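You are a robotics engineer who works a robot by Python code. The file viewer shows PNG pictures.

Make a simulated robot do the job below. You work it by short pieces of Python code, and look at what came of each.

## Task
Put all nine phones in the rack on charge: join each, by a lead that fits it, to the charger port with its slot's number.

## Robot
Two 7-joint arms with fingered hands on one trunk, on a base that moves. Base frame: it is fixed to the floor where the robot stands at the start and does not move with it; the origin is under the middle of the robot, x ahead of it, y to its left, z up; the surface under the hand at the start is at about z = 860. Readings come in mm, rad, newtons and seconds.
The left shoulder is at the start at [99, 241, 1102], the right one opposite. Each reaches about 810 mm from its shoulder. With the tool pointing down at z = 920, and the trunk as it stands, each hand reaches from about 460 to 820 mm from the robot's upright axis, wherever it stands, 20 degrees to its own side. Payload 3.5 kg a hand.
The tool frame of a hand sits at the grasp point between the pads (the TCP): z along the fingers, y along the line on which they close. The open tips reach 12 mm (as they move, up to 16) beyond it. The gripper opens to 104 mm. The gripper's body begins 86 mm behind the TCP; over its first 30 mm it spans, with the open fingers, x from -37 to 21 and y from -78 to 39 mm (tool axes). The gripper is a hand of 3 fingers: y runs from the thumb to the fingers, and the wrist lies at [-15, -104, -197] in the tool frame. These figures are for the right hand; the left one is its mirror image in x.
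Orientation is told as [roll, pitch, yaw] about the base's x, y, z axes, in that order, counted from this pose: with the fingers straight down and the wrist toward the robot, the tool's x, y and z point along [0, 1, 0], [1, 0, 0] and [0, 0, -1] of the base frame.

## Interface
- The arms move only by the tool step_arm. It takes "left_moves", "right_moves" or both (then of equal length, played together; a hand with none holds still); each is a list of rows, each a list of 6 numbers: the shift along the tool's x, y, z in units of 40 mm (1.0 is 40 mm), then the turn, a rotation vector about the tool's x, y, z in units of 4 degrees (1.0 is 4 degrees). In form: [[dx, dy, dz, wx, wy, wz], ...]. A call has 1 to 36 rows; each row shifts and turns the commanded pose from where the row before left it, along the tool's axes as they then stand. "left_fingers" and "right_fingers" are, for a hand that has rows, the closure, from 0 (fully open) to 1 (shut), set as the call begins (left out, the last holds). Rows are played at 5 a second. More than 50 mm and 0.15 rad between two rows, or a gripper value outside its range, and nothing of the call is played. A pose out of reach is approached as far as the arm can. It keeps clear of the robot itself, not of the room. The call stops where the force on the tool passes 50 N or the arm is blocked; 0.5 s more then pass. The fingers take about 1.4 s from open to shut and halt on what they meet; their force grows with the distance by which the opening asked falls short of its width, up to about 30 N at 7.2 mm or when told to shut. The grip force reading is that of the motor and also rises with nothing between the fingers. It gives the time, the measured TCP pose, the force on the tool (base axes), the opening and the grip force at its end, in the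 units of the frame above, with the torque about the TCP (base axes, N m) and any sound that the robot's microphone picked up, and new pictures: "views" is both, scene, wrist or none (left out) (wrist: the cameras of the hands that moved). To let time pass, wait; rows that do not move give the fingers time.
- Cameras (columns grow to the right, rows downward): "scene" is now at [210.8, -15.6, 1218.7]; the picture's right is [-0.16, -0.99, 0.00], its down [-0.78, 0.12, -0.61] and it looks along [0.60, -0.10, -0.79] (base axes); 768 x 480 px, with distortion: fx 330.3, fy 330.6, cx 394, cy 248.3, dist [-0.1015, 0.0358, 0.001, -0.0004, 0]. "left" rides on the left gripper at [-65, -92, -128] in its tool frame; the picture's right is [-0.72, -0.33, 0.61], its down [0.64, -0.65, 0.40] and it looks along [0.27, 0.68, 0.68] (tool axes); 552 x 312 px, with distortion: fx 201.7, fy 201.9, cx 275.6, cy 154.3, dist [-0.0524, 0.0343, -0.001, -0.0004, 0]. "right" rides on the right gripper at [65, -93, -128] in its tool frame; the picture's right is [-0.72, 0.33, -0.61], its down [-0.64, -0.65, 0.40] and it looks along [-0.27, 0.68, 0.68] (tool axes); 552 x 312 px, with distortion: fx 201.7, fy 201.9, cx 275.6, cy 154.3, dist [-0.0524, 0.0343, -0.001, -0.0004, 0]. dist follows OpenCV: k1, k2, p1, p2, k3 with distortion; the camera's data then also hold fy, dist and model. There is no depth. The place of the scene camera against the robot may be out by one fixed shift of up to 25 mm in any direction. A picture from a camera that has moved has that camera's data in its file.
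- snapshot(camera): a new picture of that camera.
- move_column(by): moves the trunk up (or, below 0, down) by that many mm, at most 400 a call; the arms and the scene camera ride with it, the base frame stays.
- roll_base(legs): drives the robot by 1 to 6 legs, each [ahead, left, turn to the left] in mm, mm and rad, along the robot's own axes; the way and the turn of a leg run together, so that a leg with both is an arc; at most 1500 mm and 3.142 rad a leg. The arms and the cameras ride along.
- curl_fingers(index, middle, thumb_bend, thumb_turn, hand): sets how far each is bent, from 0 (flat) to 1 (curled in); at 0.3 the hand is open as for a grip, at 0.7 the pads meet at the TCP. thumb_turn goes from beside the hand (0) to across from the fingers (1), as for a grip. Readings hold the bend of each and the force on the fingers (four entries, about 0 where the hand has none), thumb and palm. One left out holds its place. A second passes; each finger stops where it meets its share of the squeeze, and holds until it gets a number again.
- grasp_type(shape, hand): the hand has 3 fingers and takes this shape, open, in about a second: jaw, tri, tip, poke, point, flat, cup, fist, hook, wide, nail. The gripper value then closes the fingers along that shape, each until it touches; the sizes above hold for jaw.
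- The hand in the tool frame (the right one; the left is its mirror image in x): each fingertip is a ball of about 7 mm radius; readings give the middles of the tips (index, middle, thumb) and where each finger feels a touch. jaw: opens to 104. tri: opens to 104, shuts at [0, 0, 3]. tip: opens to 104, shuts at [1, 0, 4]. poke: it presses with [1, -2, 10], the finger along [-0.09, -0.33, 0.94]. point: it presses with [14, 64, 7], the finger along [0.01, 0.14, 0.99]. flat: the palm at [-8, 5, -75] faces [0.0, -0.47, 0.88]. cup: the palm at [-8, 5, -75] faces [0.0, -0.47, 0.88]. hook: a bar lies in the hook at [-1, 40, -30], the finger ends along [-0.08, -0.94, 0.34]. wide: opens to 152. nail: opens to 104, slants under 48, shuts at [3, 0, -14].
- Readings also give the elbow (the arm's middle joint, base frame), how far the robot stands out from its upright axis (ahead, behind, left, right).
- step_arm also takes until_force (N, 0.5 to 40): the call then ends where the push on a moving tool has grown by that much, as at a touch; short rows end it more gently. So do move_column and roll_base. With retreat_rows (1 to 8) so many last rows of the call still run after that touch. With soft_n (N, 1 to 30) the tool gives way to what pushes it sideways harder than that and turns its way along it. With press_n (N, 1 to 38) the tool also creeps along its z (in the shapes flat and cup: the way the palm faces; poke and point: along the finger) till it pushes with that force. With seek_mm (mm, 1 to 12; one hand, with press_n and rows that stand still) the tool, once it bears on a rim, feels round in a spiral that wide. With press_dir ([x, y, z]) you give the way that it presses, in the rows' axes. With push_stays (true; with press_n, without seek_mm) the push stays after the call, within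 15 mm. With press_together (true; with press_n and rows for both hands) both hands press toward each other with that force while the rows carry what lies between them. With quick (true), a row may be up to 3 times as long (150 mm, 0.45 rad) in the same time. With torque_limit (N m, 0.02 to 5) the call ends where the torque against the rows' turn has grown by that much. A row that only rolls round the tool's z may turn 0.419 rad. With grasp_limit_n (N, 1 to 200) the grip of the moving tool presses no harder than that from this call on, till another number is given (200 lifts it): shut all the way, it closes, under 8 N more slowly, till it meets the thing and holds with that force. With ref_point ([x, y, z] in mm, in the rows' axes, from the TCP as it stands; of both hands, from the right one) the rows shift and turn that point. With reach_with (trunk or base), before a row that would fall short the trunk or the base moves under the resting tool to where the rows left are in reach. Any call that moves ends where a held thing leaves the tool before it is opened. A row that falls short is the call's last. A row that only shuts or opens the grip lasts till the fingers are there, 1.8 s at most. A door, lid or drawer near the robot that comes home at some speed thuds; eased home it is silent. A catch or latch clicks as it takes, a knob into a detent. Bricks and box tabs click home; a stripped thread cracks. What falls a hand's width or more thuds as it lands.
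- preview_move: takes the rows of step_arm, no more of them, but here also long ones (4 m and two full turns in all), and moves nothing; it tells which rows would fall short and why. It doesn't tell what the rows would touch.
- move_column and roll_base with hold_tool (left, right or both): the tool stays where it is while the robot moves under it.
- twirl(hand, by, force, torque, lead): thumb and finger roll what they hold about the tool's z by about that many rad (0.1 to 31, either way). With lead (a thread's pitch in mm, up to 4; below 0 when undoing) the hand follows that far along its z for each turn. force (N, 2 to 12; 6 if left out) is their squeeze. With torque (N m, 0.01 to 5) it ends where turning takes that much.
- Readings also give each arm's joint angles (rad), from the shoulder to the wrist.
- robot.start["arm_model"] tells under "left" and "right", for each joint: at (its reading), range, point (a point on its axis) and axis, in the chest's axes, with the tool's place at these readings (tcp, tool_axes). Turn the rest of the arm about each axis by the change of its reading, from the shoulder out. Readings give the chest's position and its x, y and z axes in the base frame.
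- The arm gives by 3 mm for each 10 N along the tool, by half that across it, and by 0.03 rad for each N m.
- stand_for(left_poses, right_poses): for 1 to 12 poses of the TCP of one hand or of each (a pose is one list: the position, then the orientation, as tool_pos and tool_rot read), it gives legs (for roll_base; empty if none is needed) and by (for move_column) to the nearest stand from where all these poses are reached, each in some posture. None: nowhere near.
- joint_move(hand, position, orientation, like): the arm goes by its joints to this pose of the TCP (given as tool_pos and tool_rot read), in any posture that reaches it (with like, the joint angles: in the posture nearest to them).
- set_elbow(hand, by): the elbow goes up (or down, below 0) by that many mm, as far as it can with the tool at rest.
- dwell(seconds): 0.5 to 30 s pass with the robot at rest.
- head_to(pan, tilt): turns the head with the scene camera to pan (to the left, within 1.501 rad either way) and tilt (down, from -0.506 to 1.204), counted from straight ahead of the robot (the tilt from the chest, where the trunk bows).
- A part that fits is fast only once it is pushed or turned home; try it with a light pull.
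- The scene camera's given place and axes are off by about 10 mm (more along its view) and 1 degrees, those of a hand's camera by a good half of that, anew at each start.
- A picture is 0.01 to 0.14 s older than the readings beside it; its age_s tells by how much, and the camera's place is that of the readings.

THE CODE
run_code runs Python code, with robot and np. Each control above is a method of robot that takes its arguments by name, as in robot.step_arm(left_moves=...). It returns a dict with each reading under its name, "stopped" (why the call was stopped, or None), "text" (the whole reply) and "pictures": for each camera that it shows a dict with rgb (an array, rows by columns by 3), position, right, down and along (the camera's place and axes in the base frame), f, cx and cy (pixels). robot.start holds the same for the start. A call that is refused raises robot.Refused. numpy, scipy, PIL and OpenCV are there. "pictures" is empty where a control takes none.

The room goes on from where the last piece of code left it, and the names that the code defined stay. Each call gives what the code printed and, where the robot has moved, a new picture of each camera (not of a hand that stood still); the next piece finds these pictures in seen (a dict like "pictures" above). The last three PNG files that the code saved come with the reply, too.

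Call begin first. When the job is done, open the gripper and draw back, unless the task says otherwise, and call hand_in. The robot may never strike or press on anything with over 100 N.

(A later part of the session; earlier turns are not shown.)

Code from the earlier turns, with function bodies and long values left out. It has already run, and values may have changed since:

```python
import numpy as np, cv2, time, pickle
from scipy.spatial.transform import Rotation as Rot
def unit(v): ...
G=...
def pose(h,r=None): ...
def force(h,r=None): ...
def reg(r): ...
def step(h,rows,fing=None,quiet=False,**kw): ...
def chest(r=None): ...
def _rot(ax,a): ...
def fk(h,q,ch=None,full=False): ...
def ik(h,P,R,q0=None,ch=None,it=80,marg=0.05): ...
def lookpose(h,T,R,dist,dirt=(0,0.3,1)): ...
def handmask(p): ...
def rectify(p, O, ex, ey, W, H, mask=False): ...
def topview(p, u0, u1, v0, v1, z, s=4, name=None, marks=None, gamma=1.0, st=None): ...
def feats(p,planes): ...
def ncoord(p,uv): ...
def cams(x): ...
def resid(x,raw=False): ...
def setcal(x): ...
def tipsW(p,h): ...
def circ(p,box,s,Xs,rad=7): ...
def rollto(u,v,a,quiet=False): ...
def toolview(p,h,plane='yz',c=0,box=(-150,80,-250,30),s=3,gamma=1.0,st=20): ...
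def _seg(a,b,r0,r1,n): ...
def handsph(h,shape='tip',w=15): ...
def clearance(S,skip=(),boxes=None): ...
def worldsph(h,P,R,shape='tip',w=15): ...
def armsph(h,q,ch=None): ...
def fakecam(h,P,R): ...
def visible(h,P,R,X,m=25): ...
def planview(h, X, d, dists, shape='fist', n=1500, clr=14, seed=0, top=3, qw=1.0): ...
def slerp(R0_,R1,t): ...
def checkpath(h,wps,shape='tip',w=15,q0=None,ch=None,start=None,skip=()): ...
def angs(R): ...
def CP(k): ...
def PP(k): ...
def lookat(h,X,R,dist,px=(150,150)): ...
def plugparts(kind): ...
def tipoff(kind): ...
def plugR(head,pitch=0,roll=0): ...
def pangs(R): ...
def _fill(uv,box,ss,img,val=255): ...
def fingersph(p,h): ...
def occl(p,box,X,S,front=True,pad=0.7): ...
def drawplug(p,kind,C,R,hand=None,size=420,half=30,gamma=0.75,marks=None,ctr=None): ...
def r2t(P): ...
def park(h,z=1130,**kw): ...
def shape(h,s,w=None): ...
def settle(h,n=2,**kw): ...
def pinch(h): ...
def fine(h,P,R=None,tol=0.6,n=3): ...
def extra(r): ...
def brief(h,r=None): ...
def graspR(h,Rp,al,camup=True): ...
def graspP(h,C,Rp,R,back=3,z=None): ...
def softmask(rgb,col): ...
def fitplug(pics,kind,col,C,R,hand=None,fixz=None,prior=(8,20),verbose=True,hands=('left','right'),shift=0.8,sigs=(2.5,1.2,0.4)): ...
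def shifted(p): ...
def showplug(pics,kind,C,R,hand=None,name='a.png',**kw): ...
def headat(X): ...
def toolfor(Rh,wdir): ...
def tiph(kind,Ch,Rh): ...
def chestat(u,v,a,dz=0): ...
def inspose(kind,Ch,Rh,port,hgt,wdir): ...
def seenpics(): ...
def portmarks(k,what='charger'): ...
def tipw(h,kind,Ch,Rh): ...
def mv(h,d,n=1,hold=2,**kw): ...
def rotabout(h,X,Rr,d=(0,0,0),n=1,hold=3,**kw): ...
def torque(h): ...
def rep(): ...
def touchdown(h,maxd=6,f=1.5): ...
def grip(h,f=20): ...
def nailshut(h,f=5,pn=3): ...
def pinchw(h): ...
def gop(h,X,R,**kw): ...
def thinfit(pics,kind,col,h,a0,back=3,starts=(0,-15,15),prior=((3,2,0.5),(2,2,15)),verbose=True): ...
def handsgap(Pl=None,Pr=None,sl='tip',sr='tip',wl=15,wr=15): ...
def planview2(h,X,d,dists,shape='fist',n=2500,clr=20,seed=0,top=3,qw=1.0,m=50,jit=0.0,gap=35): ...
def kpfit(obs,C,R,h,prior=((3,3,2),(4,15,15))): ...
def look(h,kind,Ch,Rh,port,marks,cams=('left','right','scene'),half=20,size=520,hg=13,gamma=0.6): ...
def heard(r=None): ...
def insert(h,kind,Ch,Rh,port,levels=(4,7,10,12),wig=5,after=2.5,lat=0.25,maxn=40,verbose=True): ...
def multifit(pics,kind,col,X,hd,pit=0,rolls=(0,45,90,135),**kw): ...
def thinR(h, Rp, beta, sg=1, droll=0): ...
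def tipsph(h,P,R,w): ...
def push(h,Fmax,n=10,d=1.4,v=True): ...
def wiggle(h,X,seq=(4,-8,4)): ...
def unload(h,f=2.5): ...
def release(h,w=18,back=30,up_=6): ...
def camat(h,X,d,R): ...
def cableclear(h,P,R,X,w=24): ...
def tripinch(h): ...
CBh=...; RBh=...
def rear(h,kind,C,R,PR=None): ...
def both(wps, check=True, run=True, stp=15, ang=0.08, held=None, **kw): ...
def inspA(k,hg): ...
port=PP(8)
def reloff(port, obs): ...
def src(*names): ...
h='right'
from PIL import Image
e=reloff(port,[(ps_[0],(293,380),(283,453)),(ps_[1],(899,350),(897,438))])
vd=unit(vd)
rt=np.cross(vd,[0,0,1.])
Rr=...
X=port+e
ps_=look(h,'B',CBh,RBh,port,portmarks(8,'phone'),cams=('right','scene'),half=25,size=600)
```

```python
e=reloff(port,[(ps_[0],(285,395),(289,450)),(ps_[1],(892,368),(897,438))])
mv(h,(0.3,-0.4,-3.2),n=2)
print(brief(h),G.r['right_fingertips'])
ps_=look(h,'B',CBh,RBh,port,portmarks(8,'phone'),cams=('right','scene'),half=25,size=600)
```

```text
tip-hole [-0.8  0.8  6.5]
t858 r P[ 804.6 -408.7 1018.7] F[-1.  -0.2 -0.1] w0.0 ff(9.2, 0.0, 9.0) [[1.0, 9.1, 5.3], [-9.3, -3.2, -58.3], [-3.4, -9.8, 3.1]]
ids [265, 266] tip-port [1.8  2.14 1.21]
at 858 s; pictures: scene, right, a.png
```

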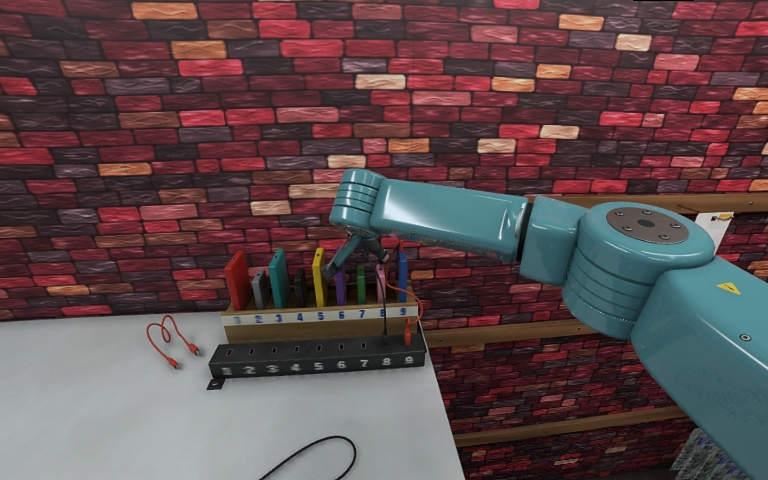

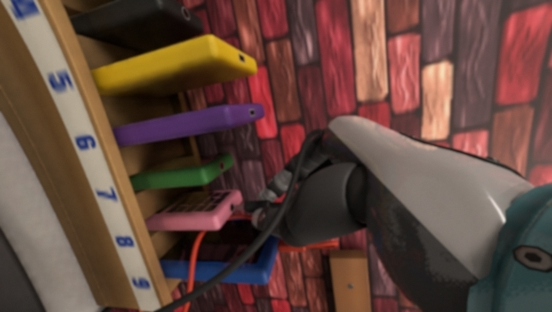

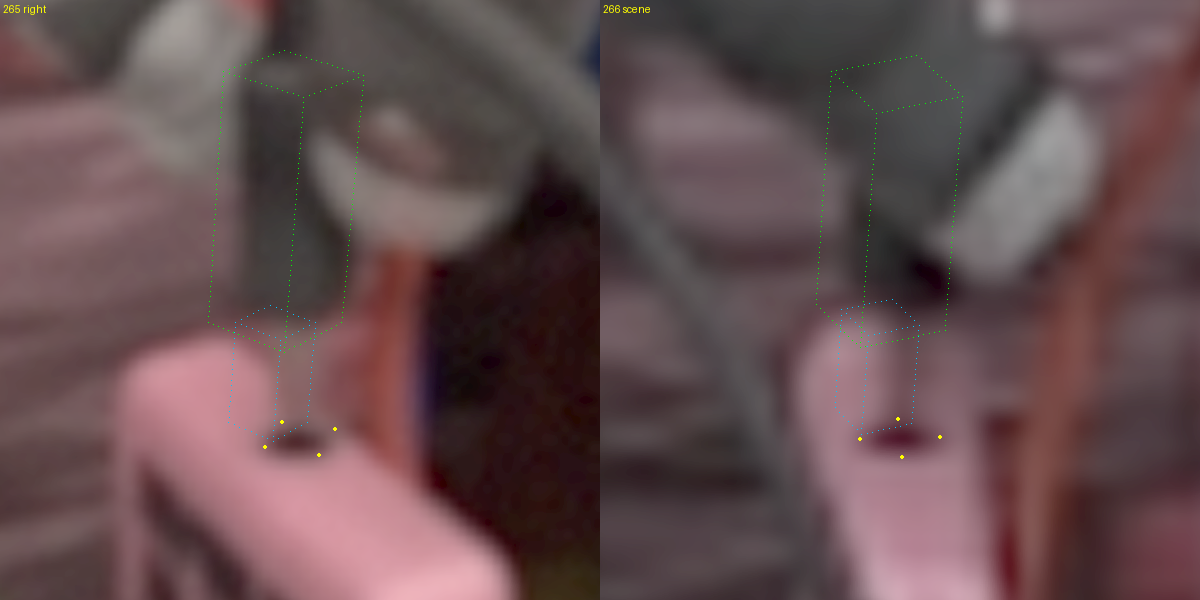

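```python
mv(h,(0.1,0.5,0),n=1)
ok=push(h,9,n=9)
ps_=look(h,'B',CBh,RBh,port,portmarks(8,'phone'),cams=('right','scene'),half=25,size=600)
```

```text
z1016.0 F(0.3,-0.2,0.1) sk(-4.4,-2.2) | z1015.5 F(0.6,0.6,0.1) sk(-4.4,-2.2) | z1014.2 F(-0.8,0.1,2.4) sk(-4.4,-2.2) | z1012.6 F(0.1,-0.2,2.6) sk(-3.5,-2.2) | z1011.2 F(1.1,0.0,2.6) sk(-3.5,-2.2) | z1011.9 F(1.2,0.0,5.5) sk(-3.5,-2.2) | z1011.6 F(0.6,-1.2,5.4) sk(-5.5,-2.2) | z1011.1 F(0.2,-0.7,7.8) sk(-5.5,-2.2) | z1009.3 F(0.1,0.5,7.1) sk(-5.5,-2.2) grip [9.7, 9.6] 
ids [267, 268] tip-port [ 1.51  2.72 -8.17]
at 867 s; pictures: scene, right, a.png
```

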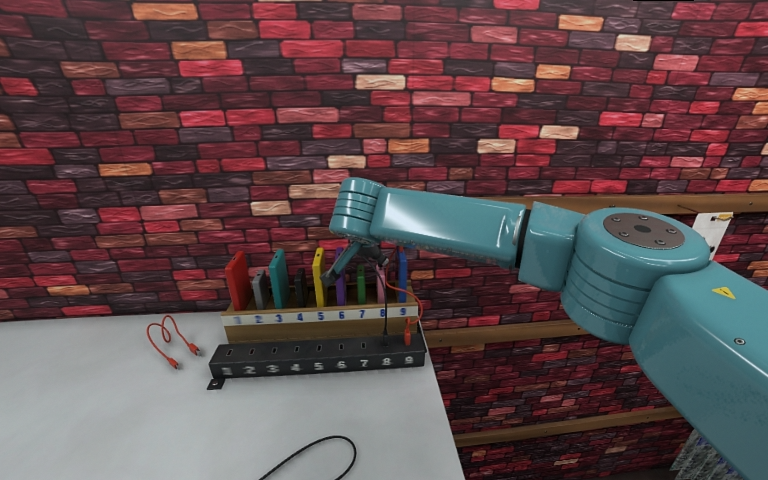

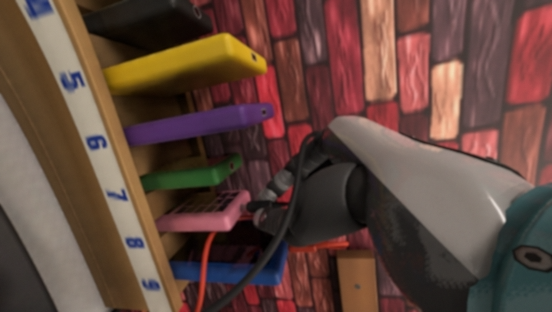

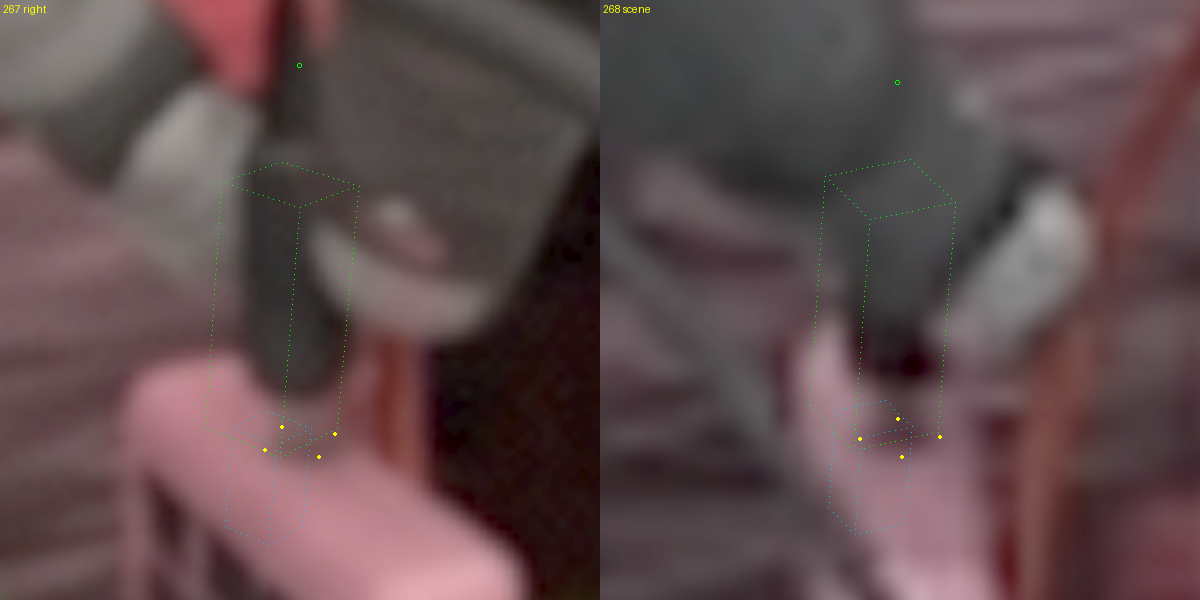

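```python
def push(h,Fmax,n=10,d=1.4,v=True,sk=6):
    log=[]
    for i in range(n):
        mv(h,(0,0,-d),hold=3); F=force(h); t=np.array(G.r[h+'_fingertips']); hd=heard()
        log.append(f"z{pose(h)[0][2]:.1f} F({F[0]:.1f},{F[1]:.1f},{F[2]:.1f}) sk({t[2,0]-t[0,0]:.1f},{t[2,2]-t[0,2]:.1f})"+(str(hd) if hd else ''))
        if hd or F[2]>Fmax or abs(t[2,0]-t[0,0])>sk or G.r['stopped']: break
    if v: print(' | '.join(log), 'grip',G.r[h+'_finger forces'][0::4],G.r['stopped'] or '')
    return bool(hd)
step(h,[[0]*6]*3,fing=1.0,grasp_limit_n=13); print(G.r['right_fingertips'],heard())
ok=push(h,13,n=5,sk=8)
ps_=look(h,'B',CBh,RBh,port,portmarks(8,'phone'),cams=('right','scene'),half=25,size=600)
```

```text
t868 r P[ 805.  -406.9 1005.2] F[-0.3  2.8  0.9] w0.0 ff(18.5, 0.0, 16.8)
[[1.0, 6.9, 3.9], [-9.3, -3.2, -58.3], [-9.3, -8.2, 1.9]] []
z1005.2 F(0.5,2.2,3.2) sk(-11.8,-2.4) grip [17.2, 15.2] 
ids [269, 270] tip-port [  2.11   3.63 -12.28]
at 868 s; pictures: scene, right, a.png
```

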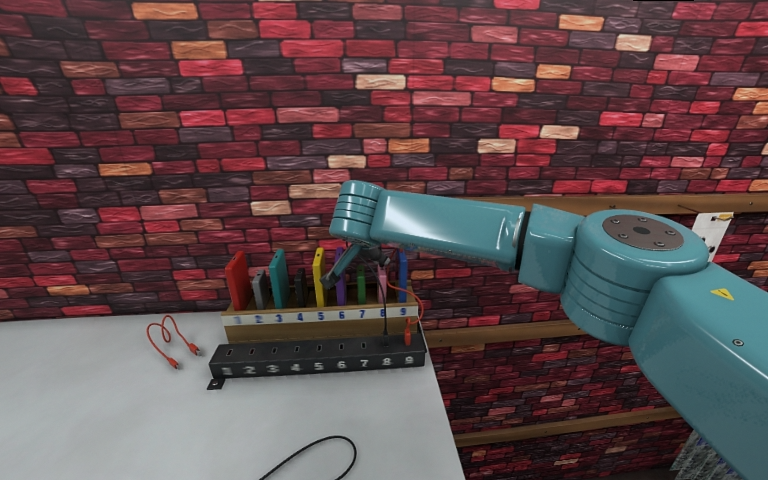

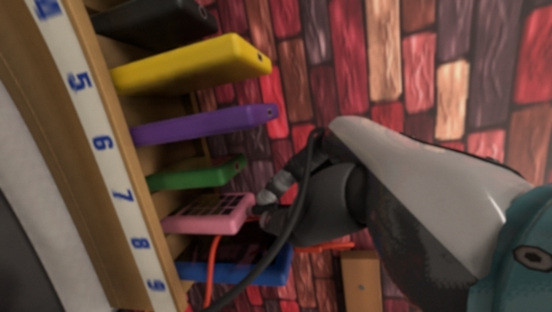

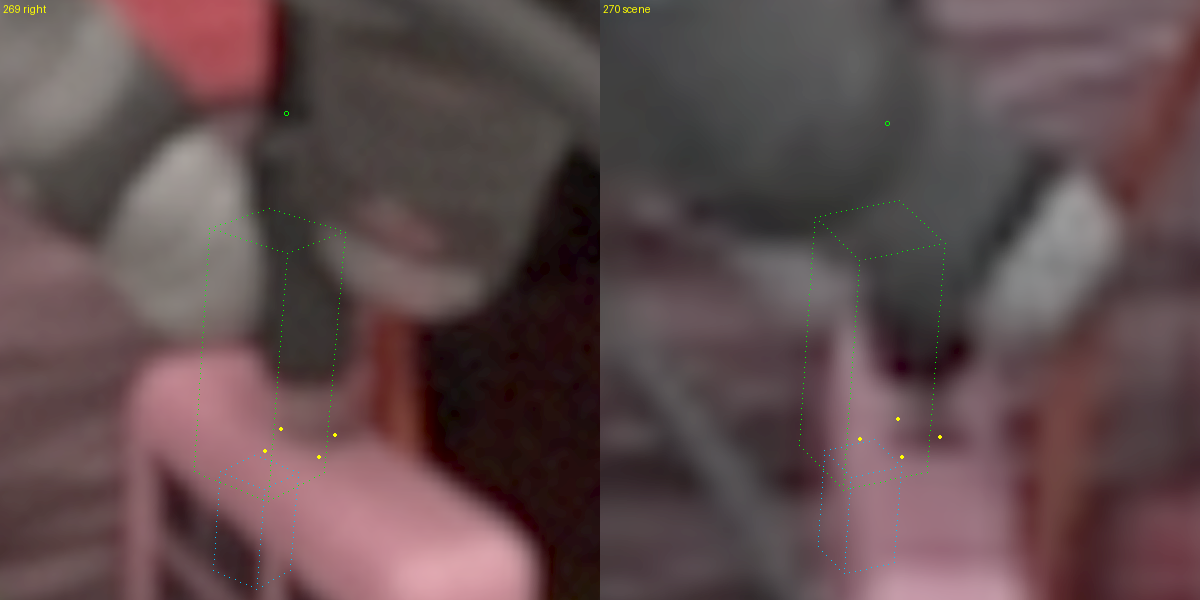

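```python
mv(h,(0,0,1.5),hold=1)
step(h,[[0]*6]*3,fing=1.0,grasp_limit_n=4); print(G.r['right_fingertips'],G.r.get('right_touch'))
ps_=look(h,'B',CBh,RBh,port,portmarks(8,'phone'),cams=('right','scene'),half=25,size=600)
print(G.r['text'])
```

```text
t870 r P[ 804.2 -409.  1005.7] F[0.8 1.3 1. ] w0.0 ff(9.1, 0.0, 8.4)
[[1.7, 7.3, 4.3], [-9.3, -2.8, -58.5], [-7.3, -9.2, 3.4]] [[0.0, 2.4, 4.7], None, [-5.3, -5.4, 1.8]]
ids [271, 272] tip-port [  1.48   1.88 -11.78]
t: 870.1
left_tool_pos: [348.5, -126.2, 1126.3]
left_tool_rot: [-0.004, -0.004, -0.559]
left_wrist_force: [-0.8, 0.7, -0.1]
left_mean force: [-0.1, 0.03, 0.01]
left_torque: [0.0, 0.01, 0.02]
left_grip_width: 18.9
left_gripper_force: 0.0
left_shape: tip
left_bend: [0.63, 0.93, 0.63, 1.0]
left_finger forces: [0.0, 0.0, 0.1, 0.0, 0.1, 0.0]
left_fingertips: [[-0.8, 14.2, 3.3], [9.5, -3.9, -47.6], [-1.5, -16.5, 2.8]]
left_joint angles: [1.957, 1.386, -0.859, 2.197, 1.861, -1.656, 0.478]
left_elbow: [164.2, 127.4, 1137.9]
right_tool_pos: [664.8, -610.0, 1005.7]
right_tool_rot: [-0.592, -0.205, 0.168]
right_wrist_force: [1.1, 1.0, 1.0]
right_mean force: [0.75, 1.63, 1.32]
right_torque: [0.02, 0.0, 0.01]
right_grip_width: 0.0
right_gripper_force: 4.2
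right_shape: tip
right_bend: [0.69, 1.0, 0.7, 1.0]
right_finger forces: [9.1, 0.0, 0.0, 0.0, 8.4, 0.0]
right_fingertips: [[1.7, 7.3, 4.3], [-9.3, -2.8, -58.5], [-7.3, -9.2, 3.4]]
right_touch: [[0.0, 2.4, 4.7], -, [-5.3, -5.4, 1.8]]
right_joint angles: [1.929, 0.22, -1.677, 1.096, 0.757, -1.201, 0.632]
right_elbow: [291.4, -704.4, 1150.6]
right joints allow a turn about the tool's z of: [1.047, -0.873]
trunk travel left (down, up): [-206.0, 548.0]
robot x, y, heading: [-67.3, -379.8, -0.121]
stands out: [780.0, 240.0, 603.0, 347.0]
chest position: [8.7, -389.7, 1113.9]
chest axes: [[0.97, -0.1181, -0.2127], [0.1209, 0.9927, -0.0001], [0.2111, -0.0256, 0.9771]]
head pan, tilt: [-0.255, 0.428]
at 870 s; pictures: scene, a.png
```

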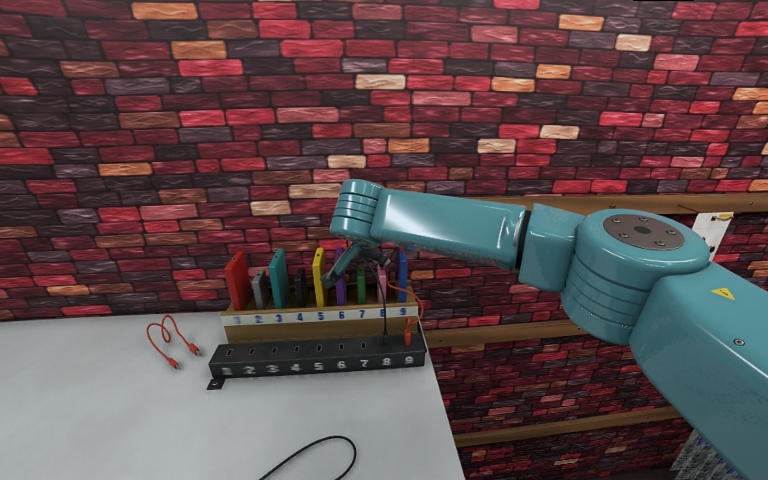

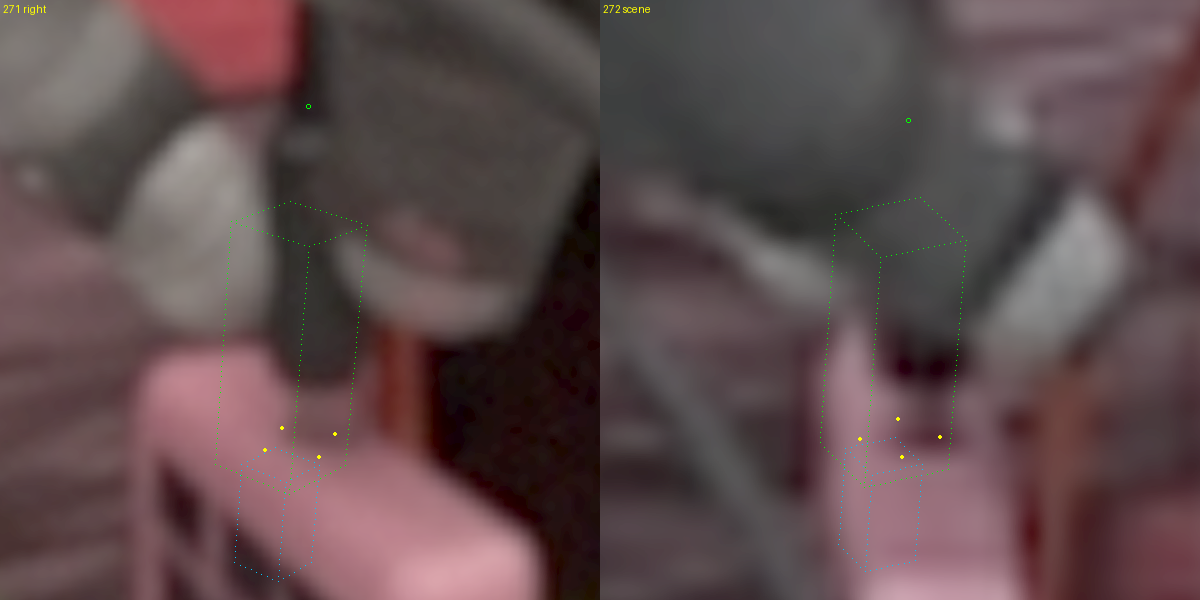

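```python
def tp(h): print(h,G.r[h+'_shape'],G.r[h+'_bend'],G.r[h+'_fingertips'],G.r[h+'_grip_width'],G.r[h+'_finger forces'][0::4],G.r.get(h+'_touch'))
step('left',[[0]*6]*2,fing=1-8/103.,quiet=True); tp('left')
for tt in (0.95,0.9,1.0):
    reg(robot.curl_fingers(thumb_turn=tt,hand='left')); tp('left')
reg(robot.curl_fingers(index=0.7,thumb_bend=0.7,thumb_turn=0.95,hand='left')); tp('left')
reg(robot.curl_fingers(index=0.6,thumb_bend=0.6,thumb_turn=0.95,hand='left')); tp('left')
step('left',[[0]*6]*2,fing=1-18/103.,quiet=True); tp('left')
tp('right')
```

```text
left tip [0.66, 0.93, 0.67, 1.0] [[-0.8, 9.5, 4.4], [9.6, -4.3, -46.9], [0.3, -12.3, 3.0]] 7.2 [0.0, 0.0] None
left fingers [0.66, 0.93, 0.68, 0.98] [[-0.8, 9.5, 4.4], [9.6, -4.3, -46.9], [-6.3, -12.6, 3.8]] 9.0 [0.0, 0.0] None
left fingers [0.66, 0.93, 0.68, 0.95] [[-0.8, 9.5, 4.4], [9.6, -4.3, -46.9], [-12.1, -13.4, 3.5]] 11.5 [0.0, 0.1] None
left fingers [0.66, 0.93, 0.66, 1.0] [[-0.8, 9.5, 4.4], [9.6, -4.3, -46.9], [0.2, -12.2, 2.8]] 7.5 [0.0, 0.0] None
left fingers [0.69, 0.93, 0.7, 0.98] [[-5.7, 7.0, 3.2], [9.6, -4.3, -46.9], [-6.0, -9.6, 4.3]] 1.2 [0.0, 0.0] None
left fingers [0.6, 0.93, 0.6, 0.97] [[-5.5, 19.7, 3.6], [9.6, -4.3, -46.9], [-6.7, -22.3, 3.2]] 27.2 [0.0, 0.1] None
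left tip [0.62, 0.93, 0.64, 1.0] [[0.3, 15.1, 3.8], [9.6, -4.3, -46.9], [-0.1, -16.5, 3.0]] 15.6 [0.0, 0.1] None
right tip [0.66, 0.99, 0.7, 1.0] [[0.7, 8.3, 4.6], [-9.5, -2.9, -55.4], [-6.1, -10.1, 3.0]] 0.0 [7.1, 7.1] [[-0.5, 4.0, 5.1], None, [-3.7, -5.2, 4.1]]
at 877 s; pictures: scene, left
```

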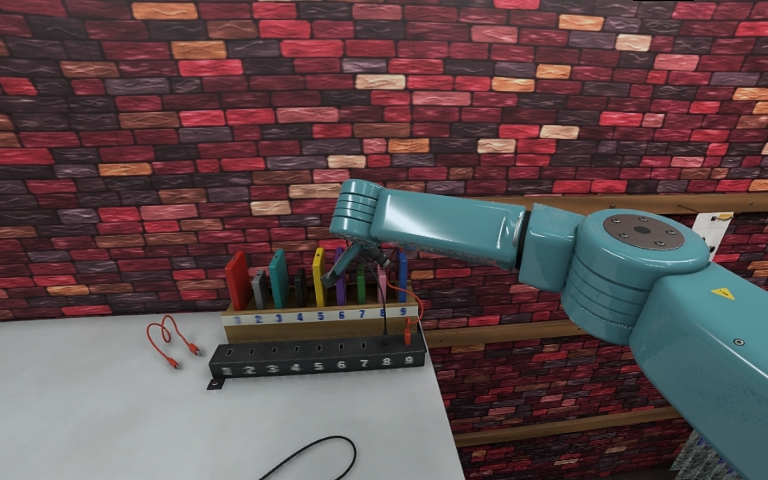

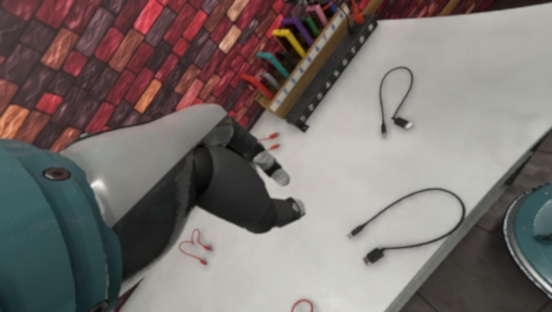

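```python
reg(robot.curl_fingers(thumb_turn=0.98,hand='right')); tp('right'); print(brief(h))
reg(robot.curl_fingers(thumb_turn=0.97,hand='right')); tp('right'); print(brief(h))
ps_=look(h,'B',CBh,RBh,port,portmarks(8,'phone'),cams=('right','scene'),half=25,size=600)
```

```text
right fingers [0.66, 0.98, 0.7, 1.0] [[0.7, 8.3, 4.6], [-9.8, -3.6, -55.5], [-5.4, -10.5, 2.9]] 4.7 [5.1, 5.2] [[-0.7, 3.8, 4.4], None, [-2.1, -5.1, 4.0]]
t878 r P[ 804.2 -408.8 1005.5] F[0.1 0.3 1.3] w4.7 ff(5.1, 0.0, 5.2)
right fingers [0.66, 0.98, 0.7, 1.0] [[0.7, 8.3, 4.6], [-9.8, -3.6, -55.5], [-4.4, -10.4, 3.3]] 5.1 [3.7, 3.7] [[0.0, 3.2, 5.6], None, [-2.7, -5.4, 4.2]]
t879 r P[ 804.2 -409.  1005.4] F[-0.8  0.6  1.3] w5.1 ff(3.7, 0.0, 3.7)
ids [273, 274] tip-port [  1.48   1.88 -12.08]
at 879 s; pictures: scene, right, a.png
```

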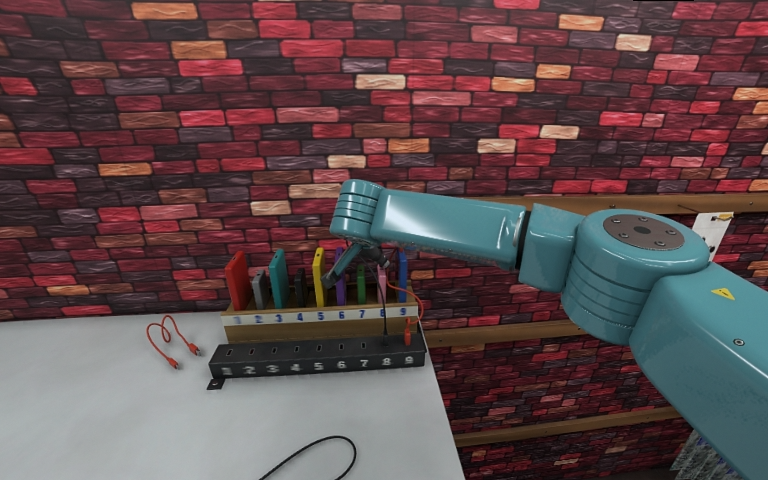

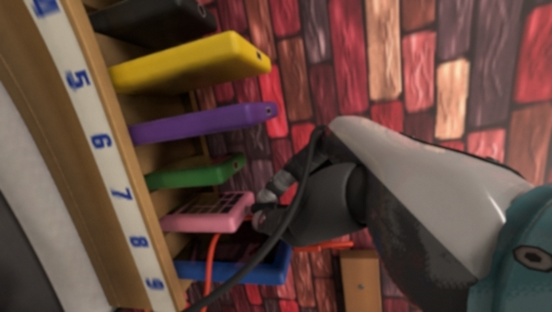

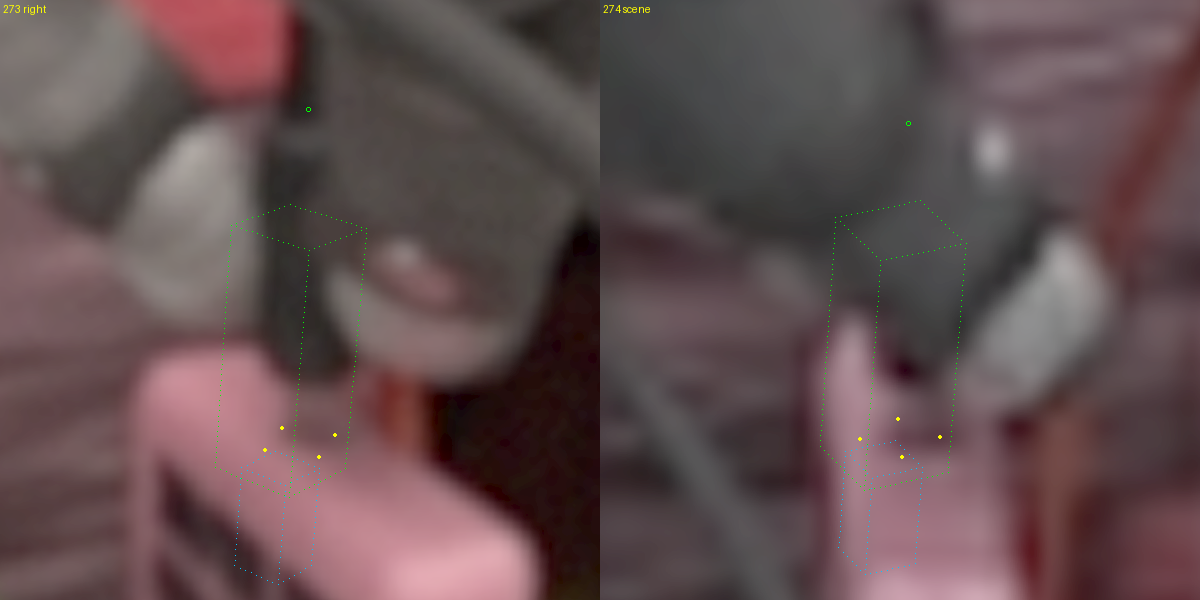

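```python
step(h,[[0]*6]*2,fing=1-13/103.,quiet=True); tp(h); print(pinchw(h),force(h))
P,R=pose(h); print(R.round(2))
mv(h,(0,0,12),n=6,until_force=3); tp(h); print(pinchw(h),force(h),G.r['stopped'])
ps_=look(h,'B',CBh,RBh,port,portmarks(8,'phone')+[pinchw(h)],cams=('right','scene'),half=28,size=600,hg=18)
```

```text
right tip [0.66, 0.97, 0.65, 1.0] [[0.3, 13.4, 3.4], [-9.0, -4.7, -53.1], [0.1, -10.7, 1.6]] 15.5 [0.6, 0.7] [[-0.6, 5.9, 3.0], None, [3.5, -4.7, 1.7]]
[ 805.29 -409.21 1003.13] [-0.75 -1.04 -0.1 ]
[[-0.25  0.89  0.39]
 [ 0.8   0.42 -0.43]
 [-0.55  0.2  -0.81]]
right tip [0.65, 0.96, 0.67, 1.0] [[-0.1, 12.6, 3.7], [-8.3, -4.4, -51.8], [0.3, -10.2, 3.0]] 10.5 [0.9, 0.4] [[-2.4, 7.8, 3.4], None, [3.8, -3.1, 2.6]]
[ 806.28 -410.96 1014.47] [ 0.53  1.08 -2.1 ] None
ids [275, 276] tip-port [ 1.17  0.75 -0.48]
at 883 s; pictures: scene, right, a.png
```

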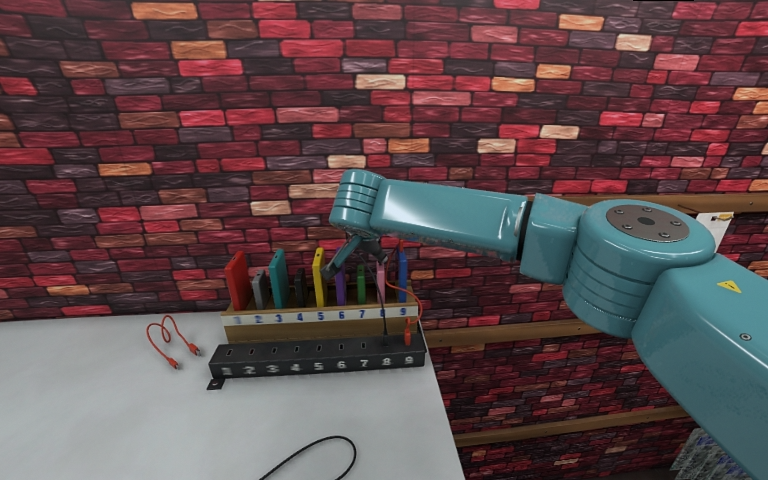

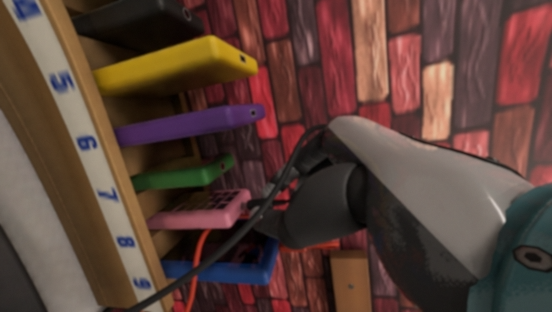

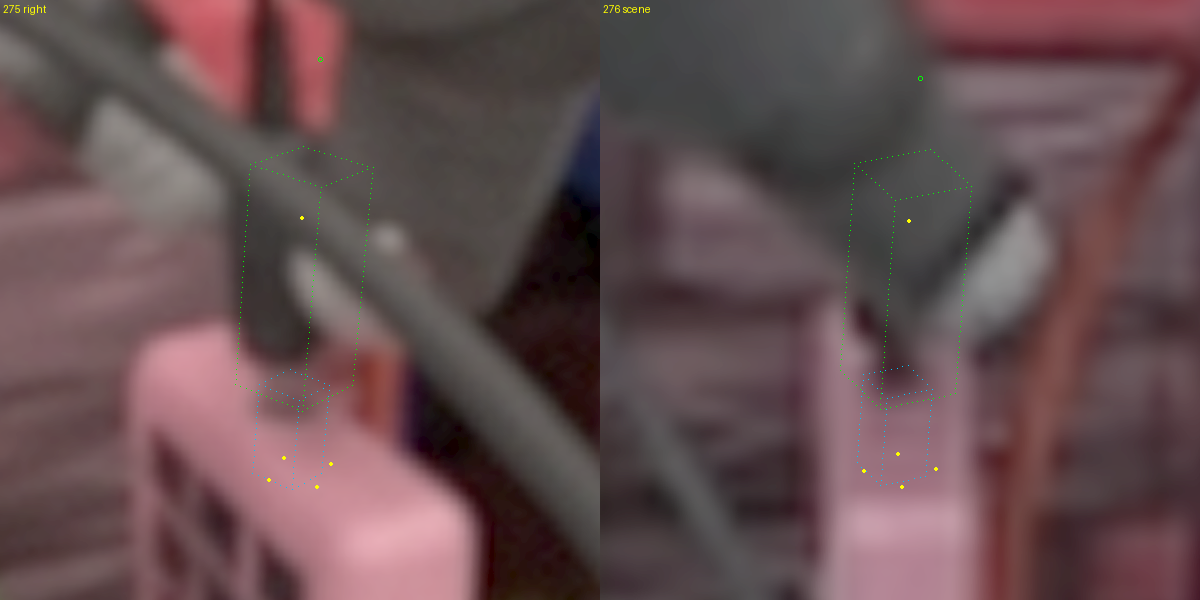

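```python
mv(h,(0,0,-7),n=5,until_force=4); tp(h); print(pinchw(h),force(h),G.r['stopped'])
step(h,[[0]*6]*2,fing=1-19/103.,quiet=True); tp(h); print(pinchw(h),force(h))
ps_=look(h,'B',CBh,RBh,port,portmarks(8,'phone')+[pinchw(h)],cams=('right','scene'),half=28,size=600,hg=18)
```

```text
right tip [0.64, 0.94, 0.67, 1.0] [[-0.1, 12.6, 3.7], [-8.3, -4.2, -49.0], [0.0, -10.9, 3.3]] 10.6 [0.4, 0.2] [[-1.8, 7.7, 2.9], None, [3.4, -4.3, 4.0]]
[ 805.17 -409.57 1007.46] [-1.4  -0.18 -0.7 ] None
right tip [0.63, 0.93, 0.62, 1.0] [[1.0, 14.7, 4.4], [-9.4, -4.3, -47.0], [0.2, -17.3, 3.4]] 20.3 [0.1, 0.0] None
[ 803.9  -409.84 1006.04] [ 0.16 -0.58  0.1 ]
ids [277, 278] tip-port [ 0.92  2.76 -7.68]
at 887 s; pictures: scene, right, a.png
```

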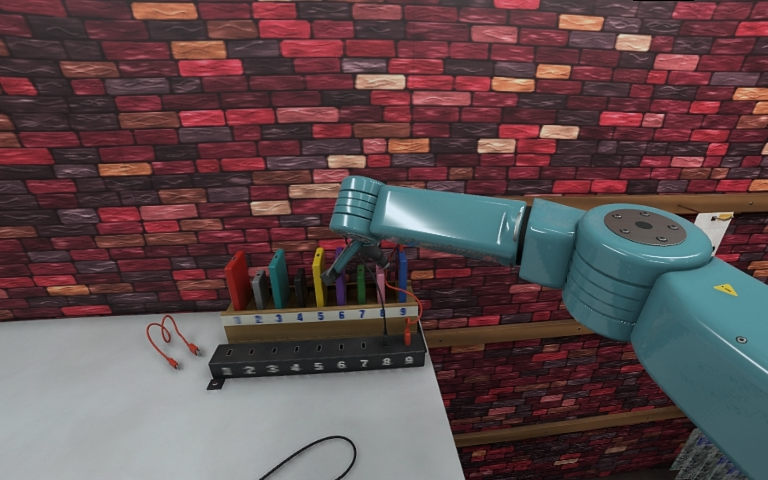

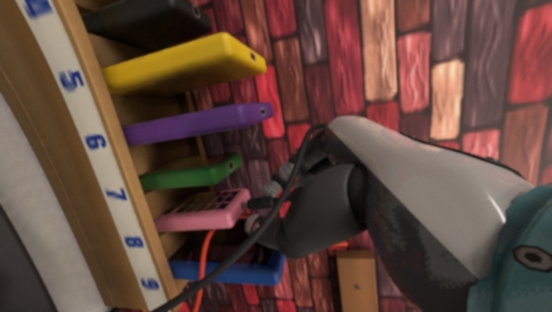

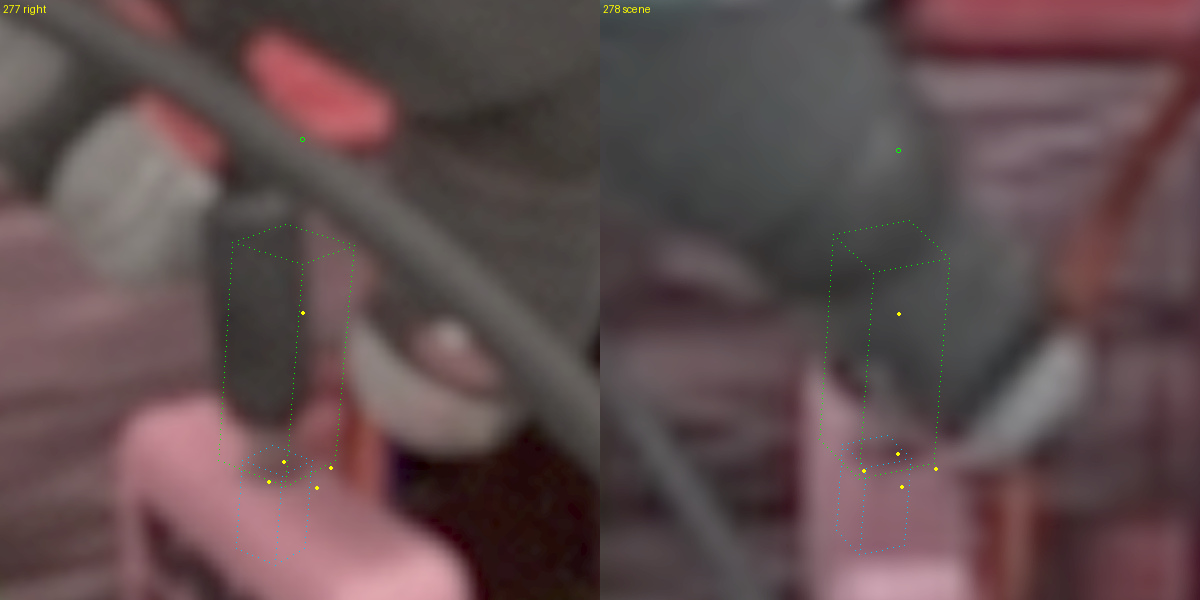

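```python
d=np.array([806.0,-407.8,1016.5])-pinchw(h); print(d)
mv(h,d,n=5,until_force=3); tp(h); print(pinchw(h),force(h),G.r['stopped'])
ps_=look(h,'B',CBh,RBh,port,portmarks(8,'phone')+[pinchw(h)],cams=('right',),half=28,size=500,hg=18); im0=Image.open('a.png').copy()
step(h,[[0]*6]*3,fing=1.0,grasp_limit_n=4,quiet=True); tp(h); print(pinchw(h),force(h))
im0.save('b.png')
ps_=look(h,'B',CBh,RBh,port,portmarks(8,'phone')+[pinchw(h)],cams=('right','scene'),half=28,size=600,hg=18)
```

```text
[ 2.1   2.04 10.46]
right tip [0.62, 0.93, 0.62, 1.0] [[-0.1, 17.3, 3.3], [-8.2, -4.3, -47.0], [0.2, -17.3, 3.4]] 21.1 [0.2, 0.0] None
[ 808.46 -408.21 1017.35] [ 0.02  0.32 -0.6 ] None
ids [279] tip-port [4.4  4.04 2.62]
right tip [0.65, 0.97, 0.69, 1.0] [[1.1, 13.4, 3.9], [-7.4, -3.0, -54.1], [-0.1, -7.0, 2.6]] 9.1 [3.4, 3.3] [[-0.8, 8.1, 3.0], None, [2.2, -2.3, 2.7]]
[ 811.04 -406.51 1017.83] [-1.02 -0.08 -0.8 ]
ids [280, 281] tip-port [4.26 3.99 2.61]
at 894 s; pictures: scene, right, b.png, a.png
```

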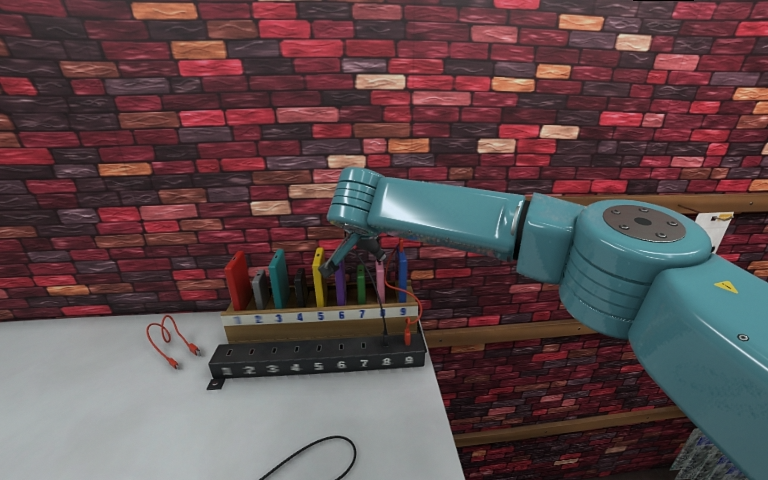

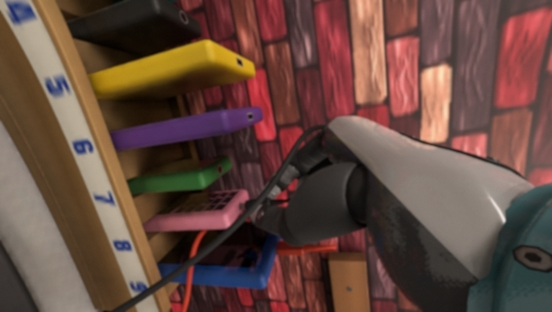

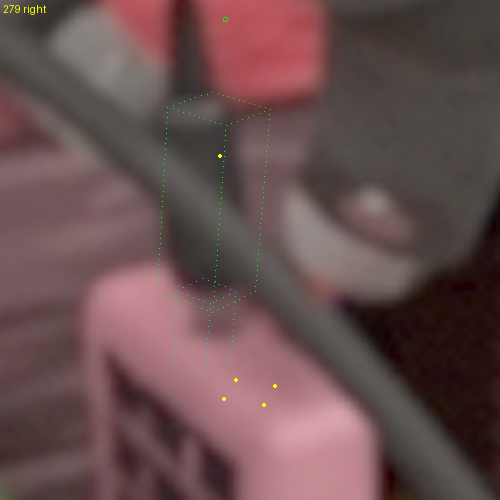

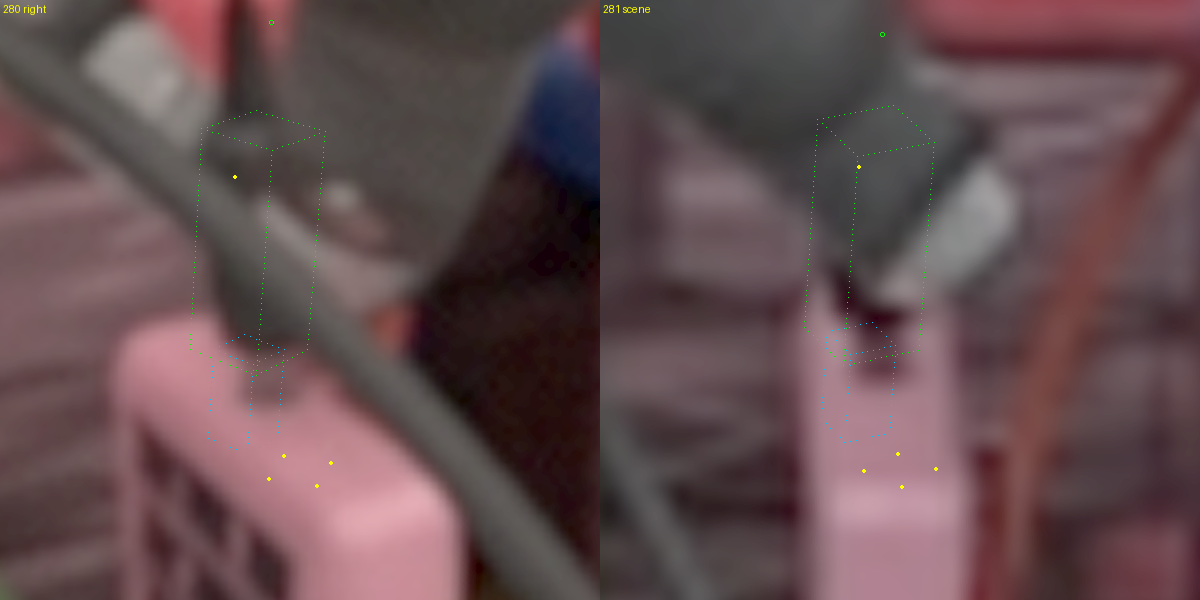

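```python
mv(h,(-4.5,-2.2,-7.5),n=6,until_force=4); tp(h); print(pinchw(h),force(h),G.r['stopped'])
for f in (8,11):
    step(h,[[0]*6]*3,fing=1.0,grasp_limit_n=f,quiet=True); tp(h); print(pinchw(h),force(h))
ps_=look(h,'B',CBh,RBh,port,portmarks(8,'phone')+[pinchw(h)],cams=('right','scene'),half=28,size=600,hg=18)
```

```text
right tip [0.65, 0.98, 0.69, 1.0] [[1.1, 13.4, 3.9], [-8.6, -3.2, -54.4], [-0.1, -7.0, 2.6]] 9.2 [3.4, 3.1] [[-0.8, 8.4, 3.8], None, [1.7, -2.2, 2.7]]
[ 806.27 -409.08 1011.34] [ 0.39  0.11 -0.1 ] None
right tip [0.66, 1.0, 0.71, 1.0] [[1.2, 12.4, 4.4], [-8.2, -3.3, -58.0], [-0.1, -7.0, 2.6]] 6.6 [6.7, 6.8] [[-1.5, 8.9, 2.5], None, [0.7, -2.0, 3.2]]
[ 805.98 -409.24 1011.21] [-0.22  0.04 -0.2 ]
right tip [0.66, 1.0, 0.71, 1.0] [[1.2, 12.4, 4.4], [-8.1, -2.8, -58.9], [-0.2, -6.8, 3.1]] 5.8 [9.1, 9.2] [[-0.7, 7.9, 3.8], None, [1.2, -2.3, 3.1]]
[ 806.18 -409.34 1010.95] [0.49 0.86 0.  ]
ids [282, 283] tip-port [-0.41  1.56 -3.78]
at 898 s; pictures: scene, right, a.png
```

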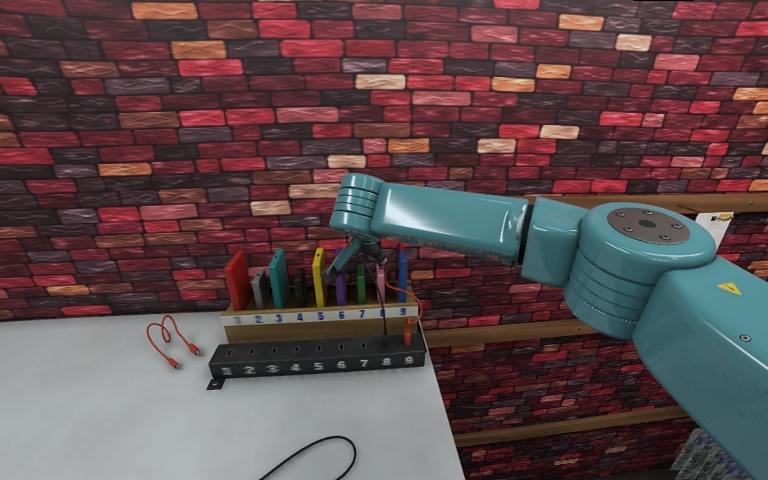

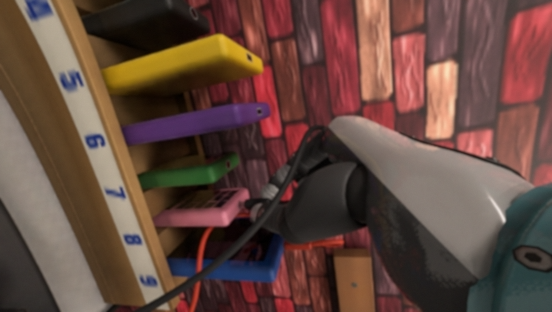

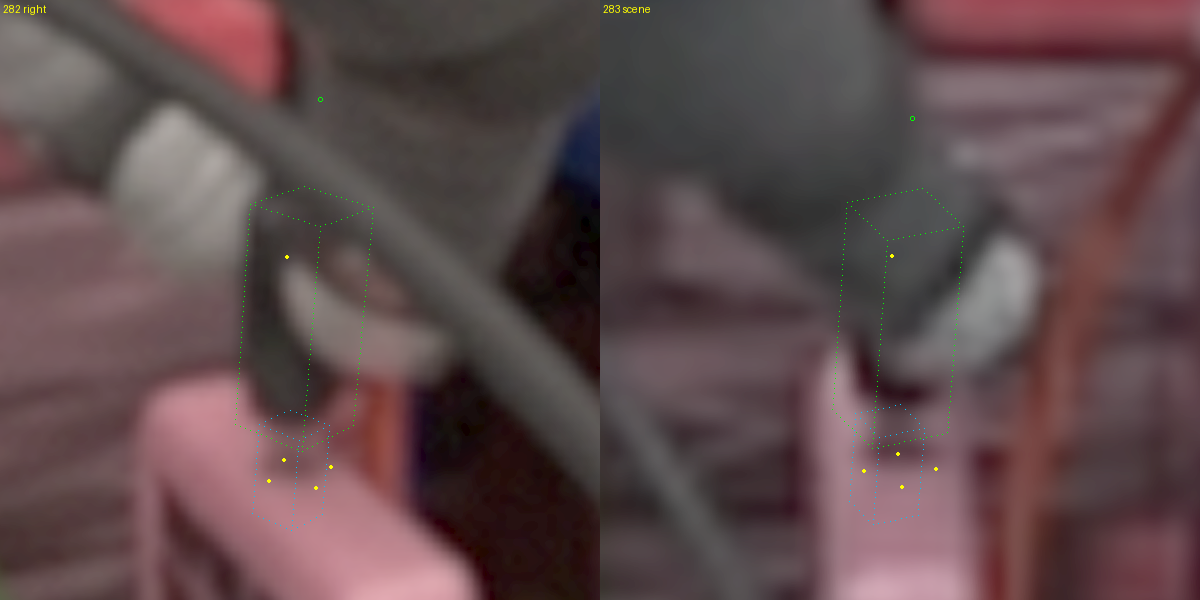

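```python
def skew(h): t=np.array(G.r[h+'_fingertips']); return (t[2,0]-t[0,0])*(1 if h=='right' else -1)
for f in (14,17):
    step(h,[[0]*6]*3,fing=1.0,grasp_limit_n=f,quiet=True); tp(h)
    if abs(skew(h))>3.5: break
if abs(skew(h))<3.5: ok=push(h,13,n=10,sk=5,d=1.3)
ps_=look(h,'B',CBh,RBh,port,portmarks(8,'phone')+[pinchw(h)],cams=('right','scene'),half=28,size=600,hg=18)
```

```text
right tip [0.66, 1.0, 0.7, 1.0] [[1.2, 12.4, 4.4], [-8.1, -2.8, -58.9], [-0.2, -6.8, 3.1]] 5.4 [13.2, 13.2] [[0.0, 7.5, 3.4], None, [1.1, -1.9, 2.7]]
right tip [0.66, 1.0, 0.7, 1.0] [[1.3, 11.0, 3.2], [-8.1, -2.8, -58.9], [-0.2, -6.8, 3.1]] 4.9 [16.0, 16.1] [[0.6, 8.6, 2.8], None, [1.0, -1.6, 3.1]]
z1012.4 F(0.2,-0.9,2.1) sk(-1.3,-1.9) | z1011.5 F(-0.3,0.8,3.3) sk(-1.0,-2.0) | z1011.1 F(-0.9,-0.7,5.5) sk(-2.1,-2.2) | z1010.4 F(-1.6,-0.2,6.4) sk(-2.1,-2.2) | z1010.1 F(-0.9,0.1,7.8) sk(-2.8,-1.9) | z1009.6 F(-1.0,-0.4,7.4) sk(-2.7,-3.3) | z1008.8 F(-1.5,0.6,9.4) sk(-4.4,-2.7) | z1008.4 F(-0.5,0.6,10.3) sk(-4.4,-2.7) | z1006.3 F(-1.3,0.8,7.3) sk(-4.3,-3.1) | z1003.6 F(-1.2,1.1,7.6) sk(-4.3,-3.1)['heard: snap'] grip [16.7, 17.4] 
ids [284, 285] tip-port [ -2.     2.92 -13.87]
at 908 s; pictures: scene, right, a.png
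```

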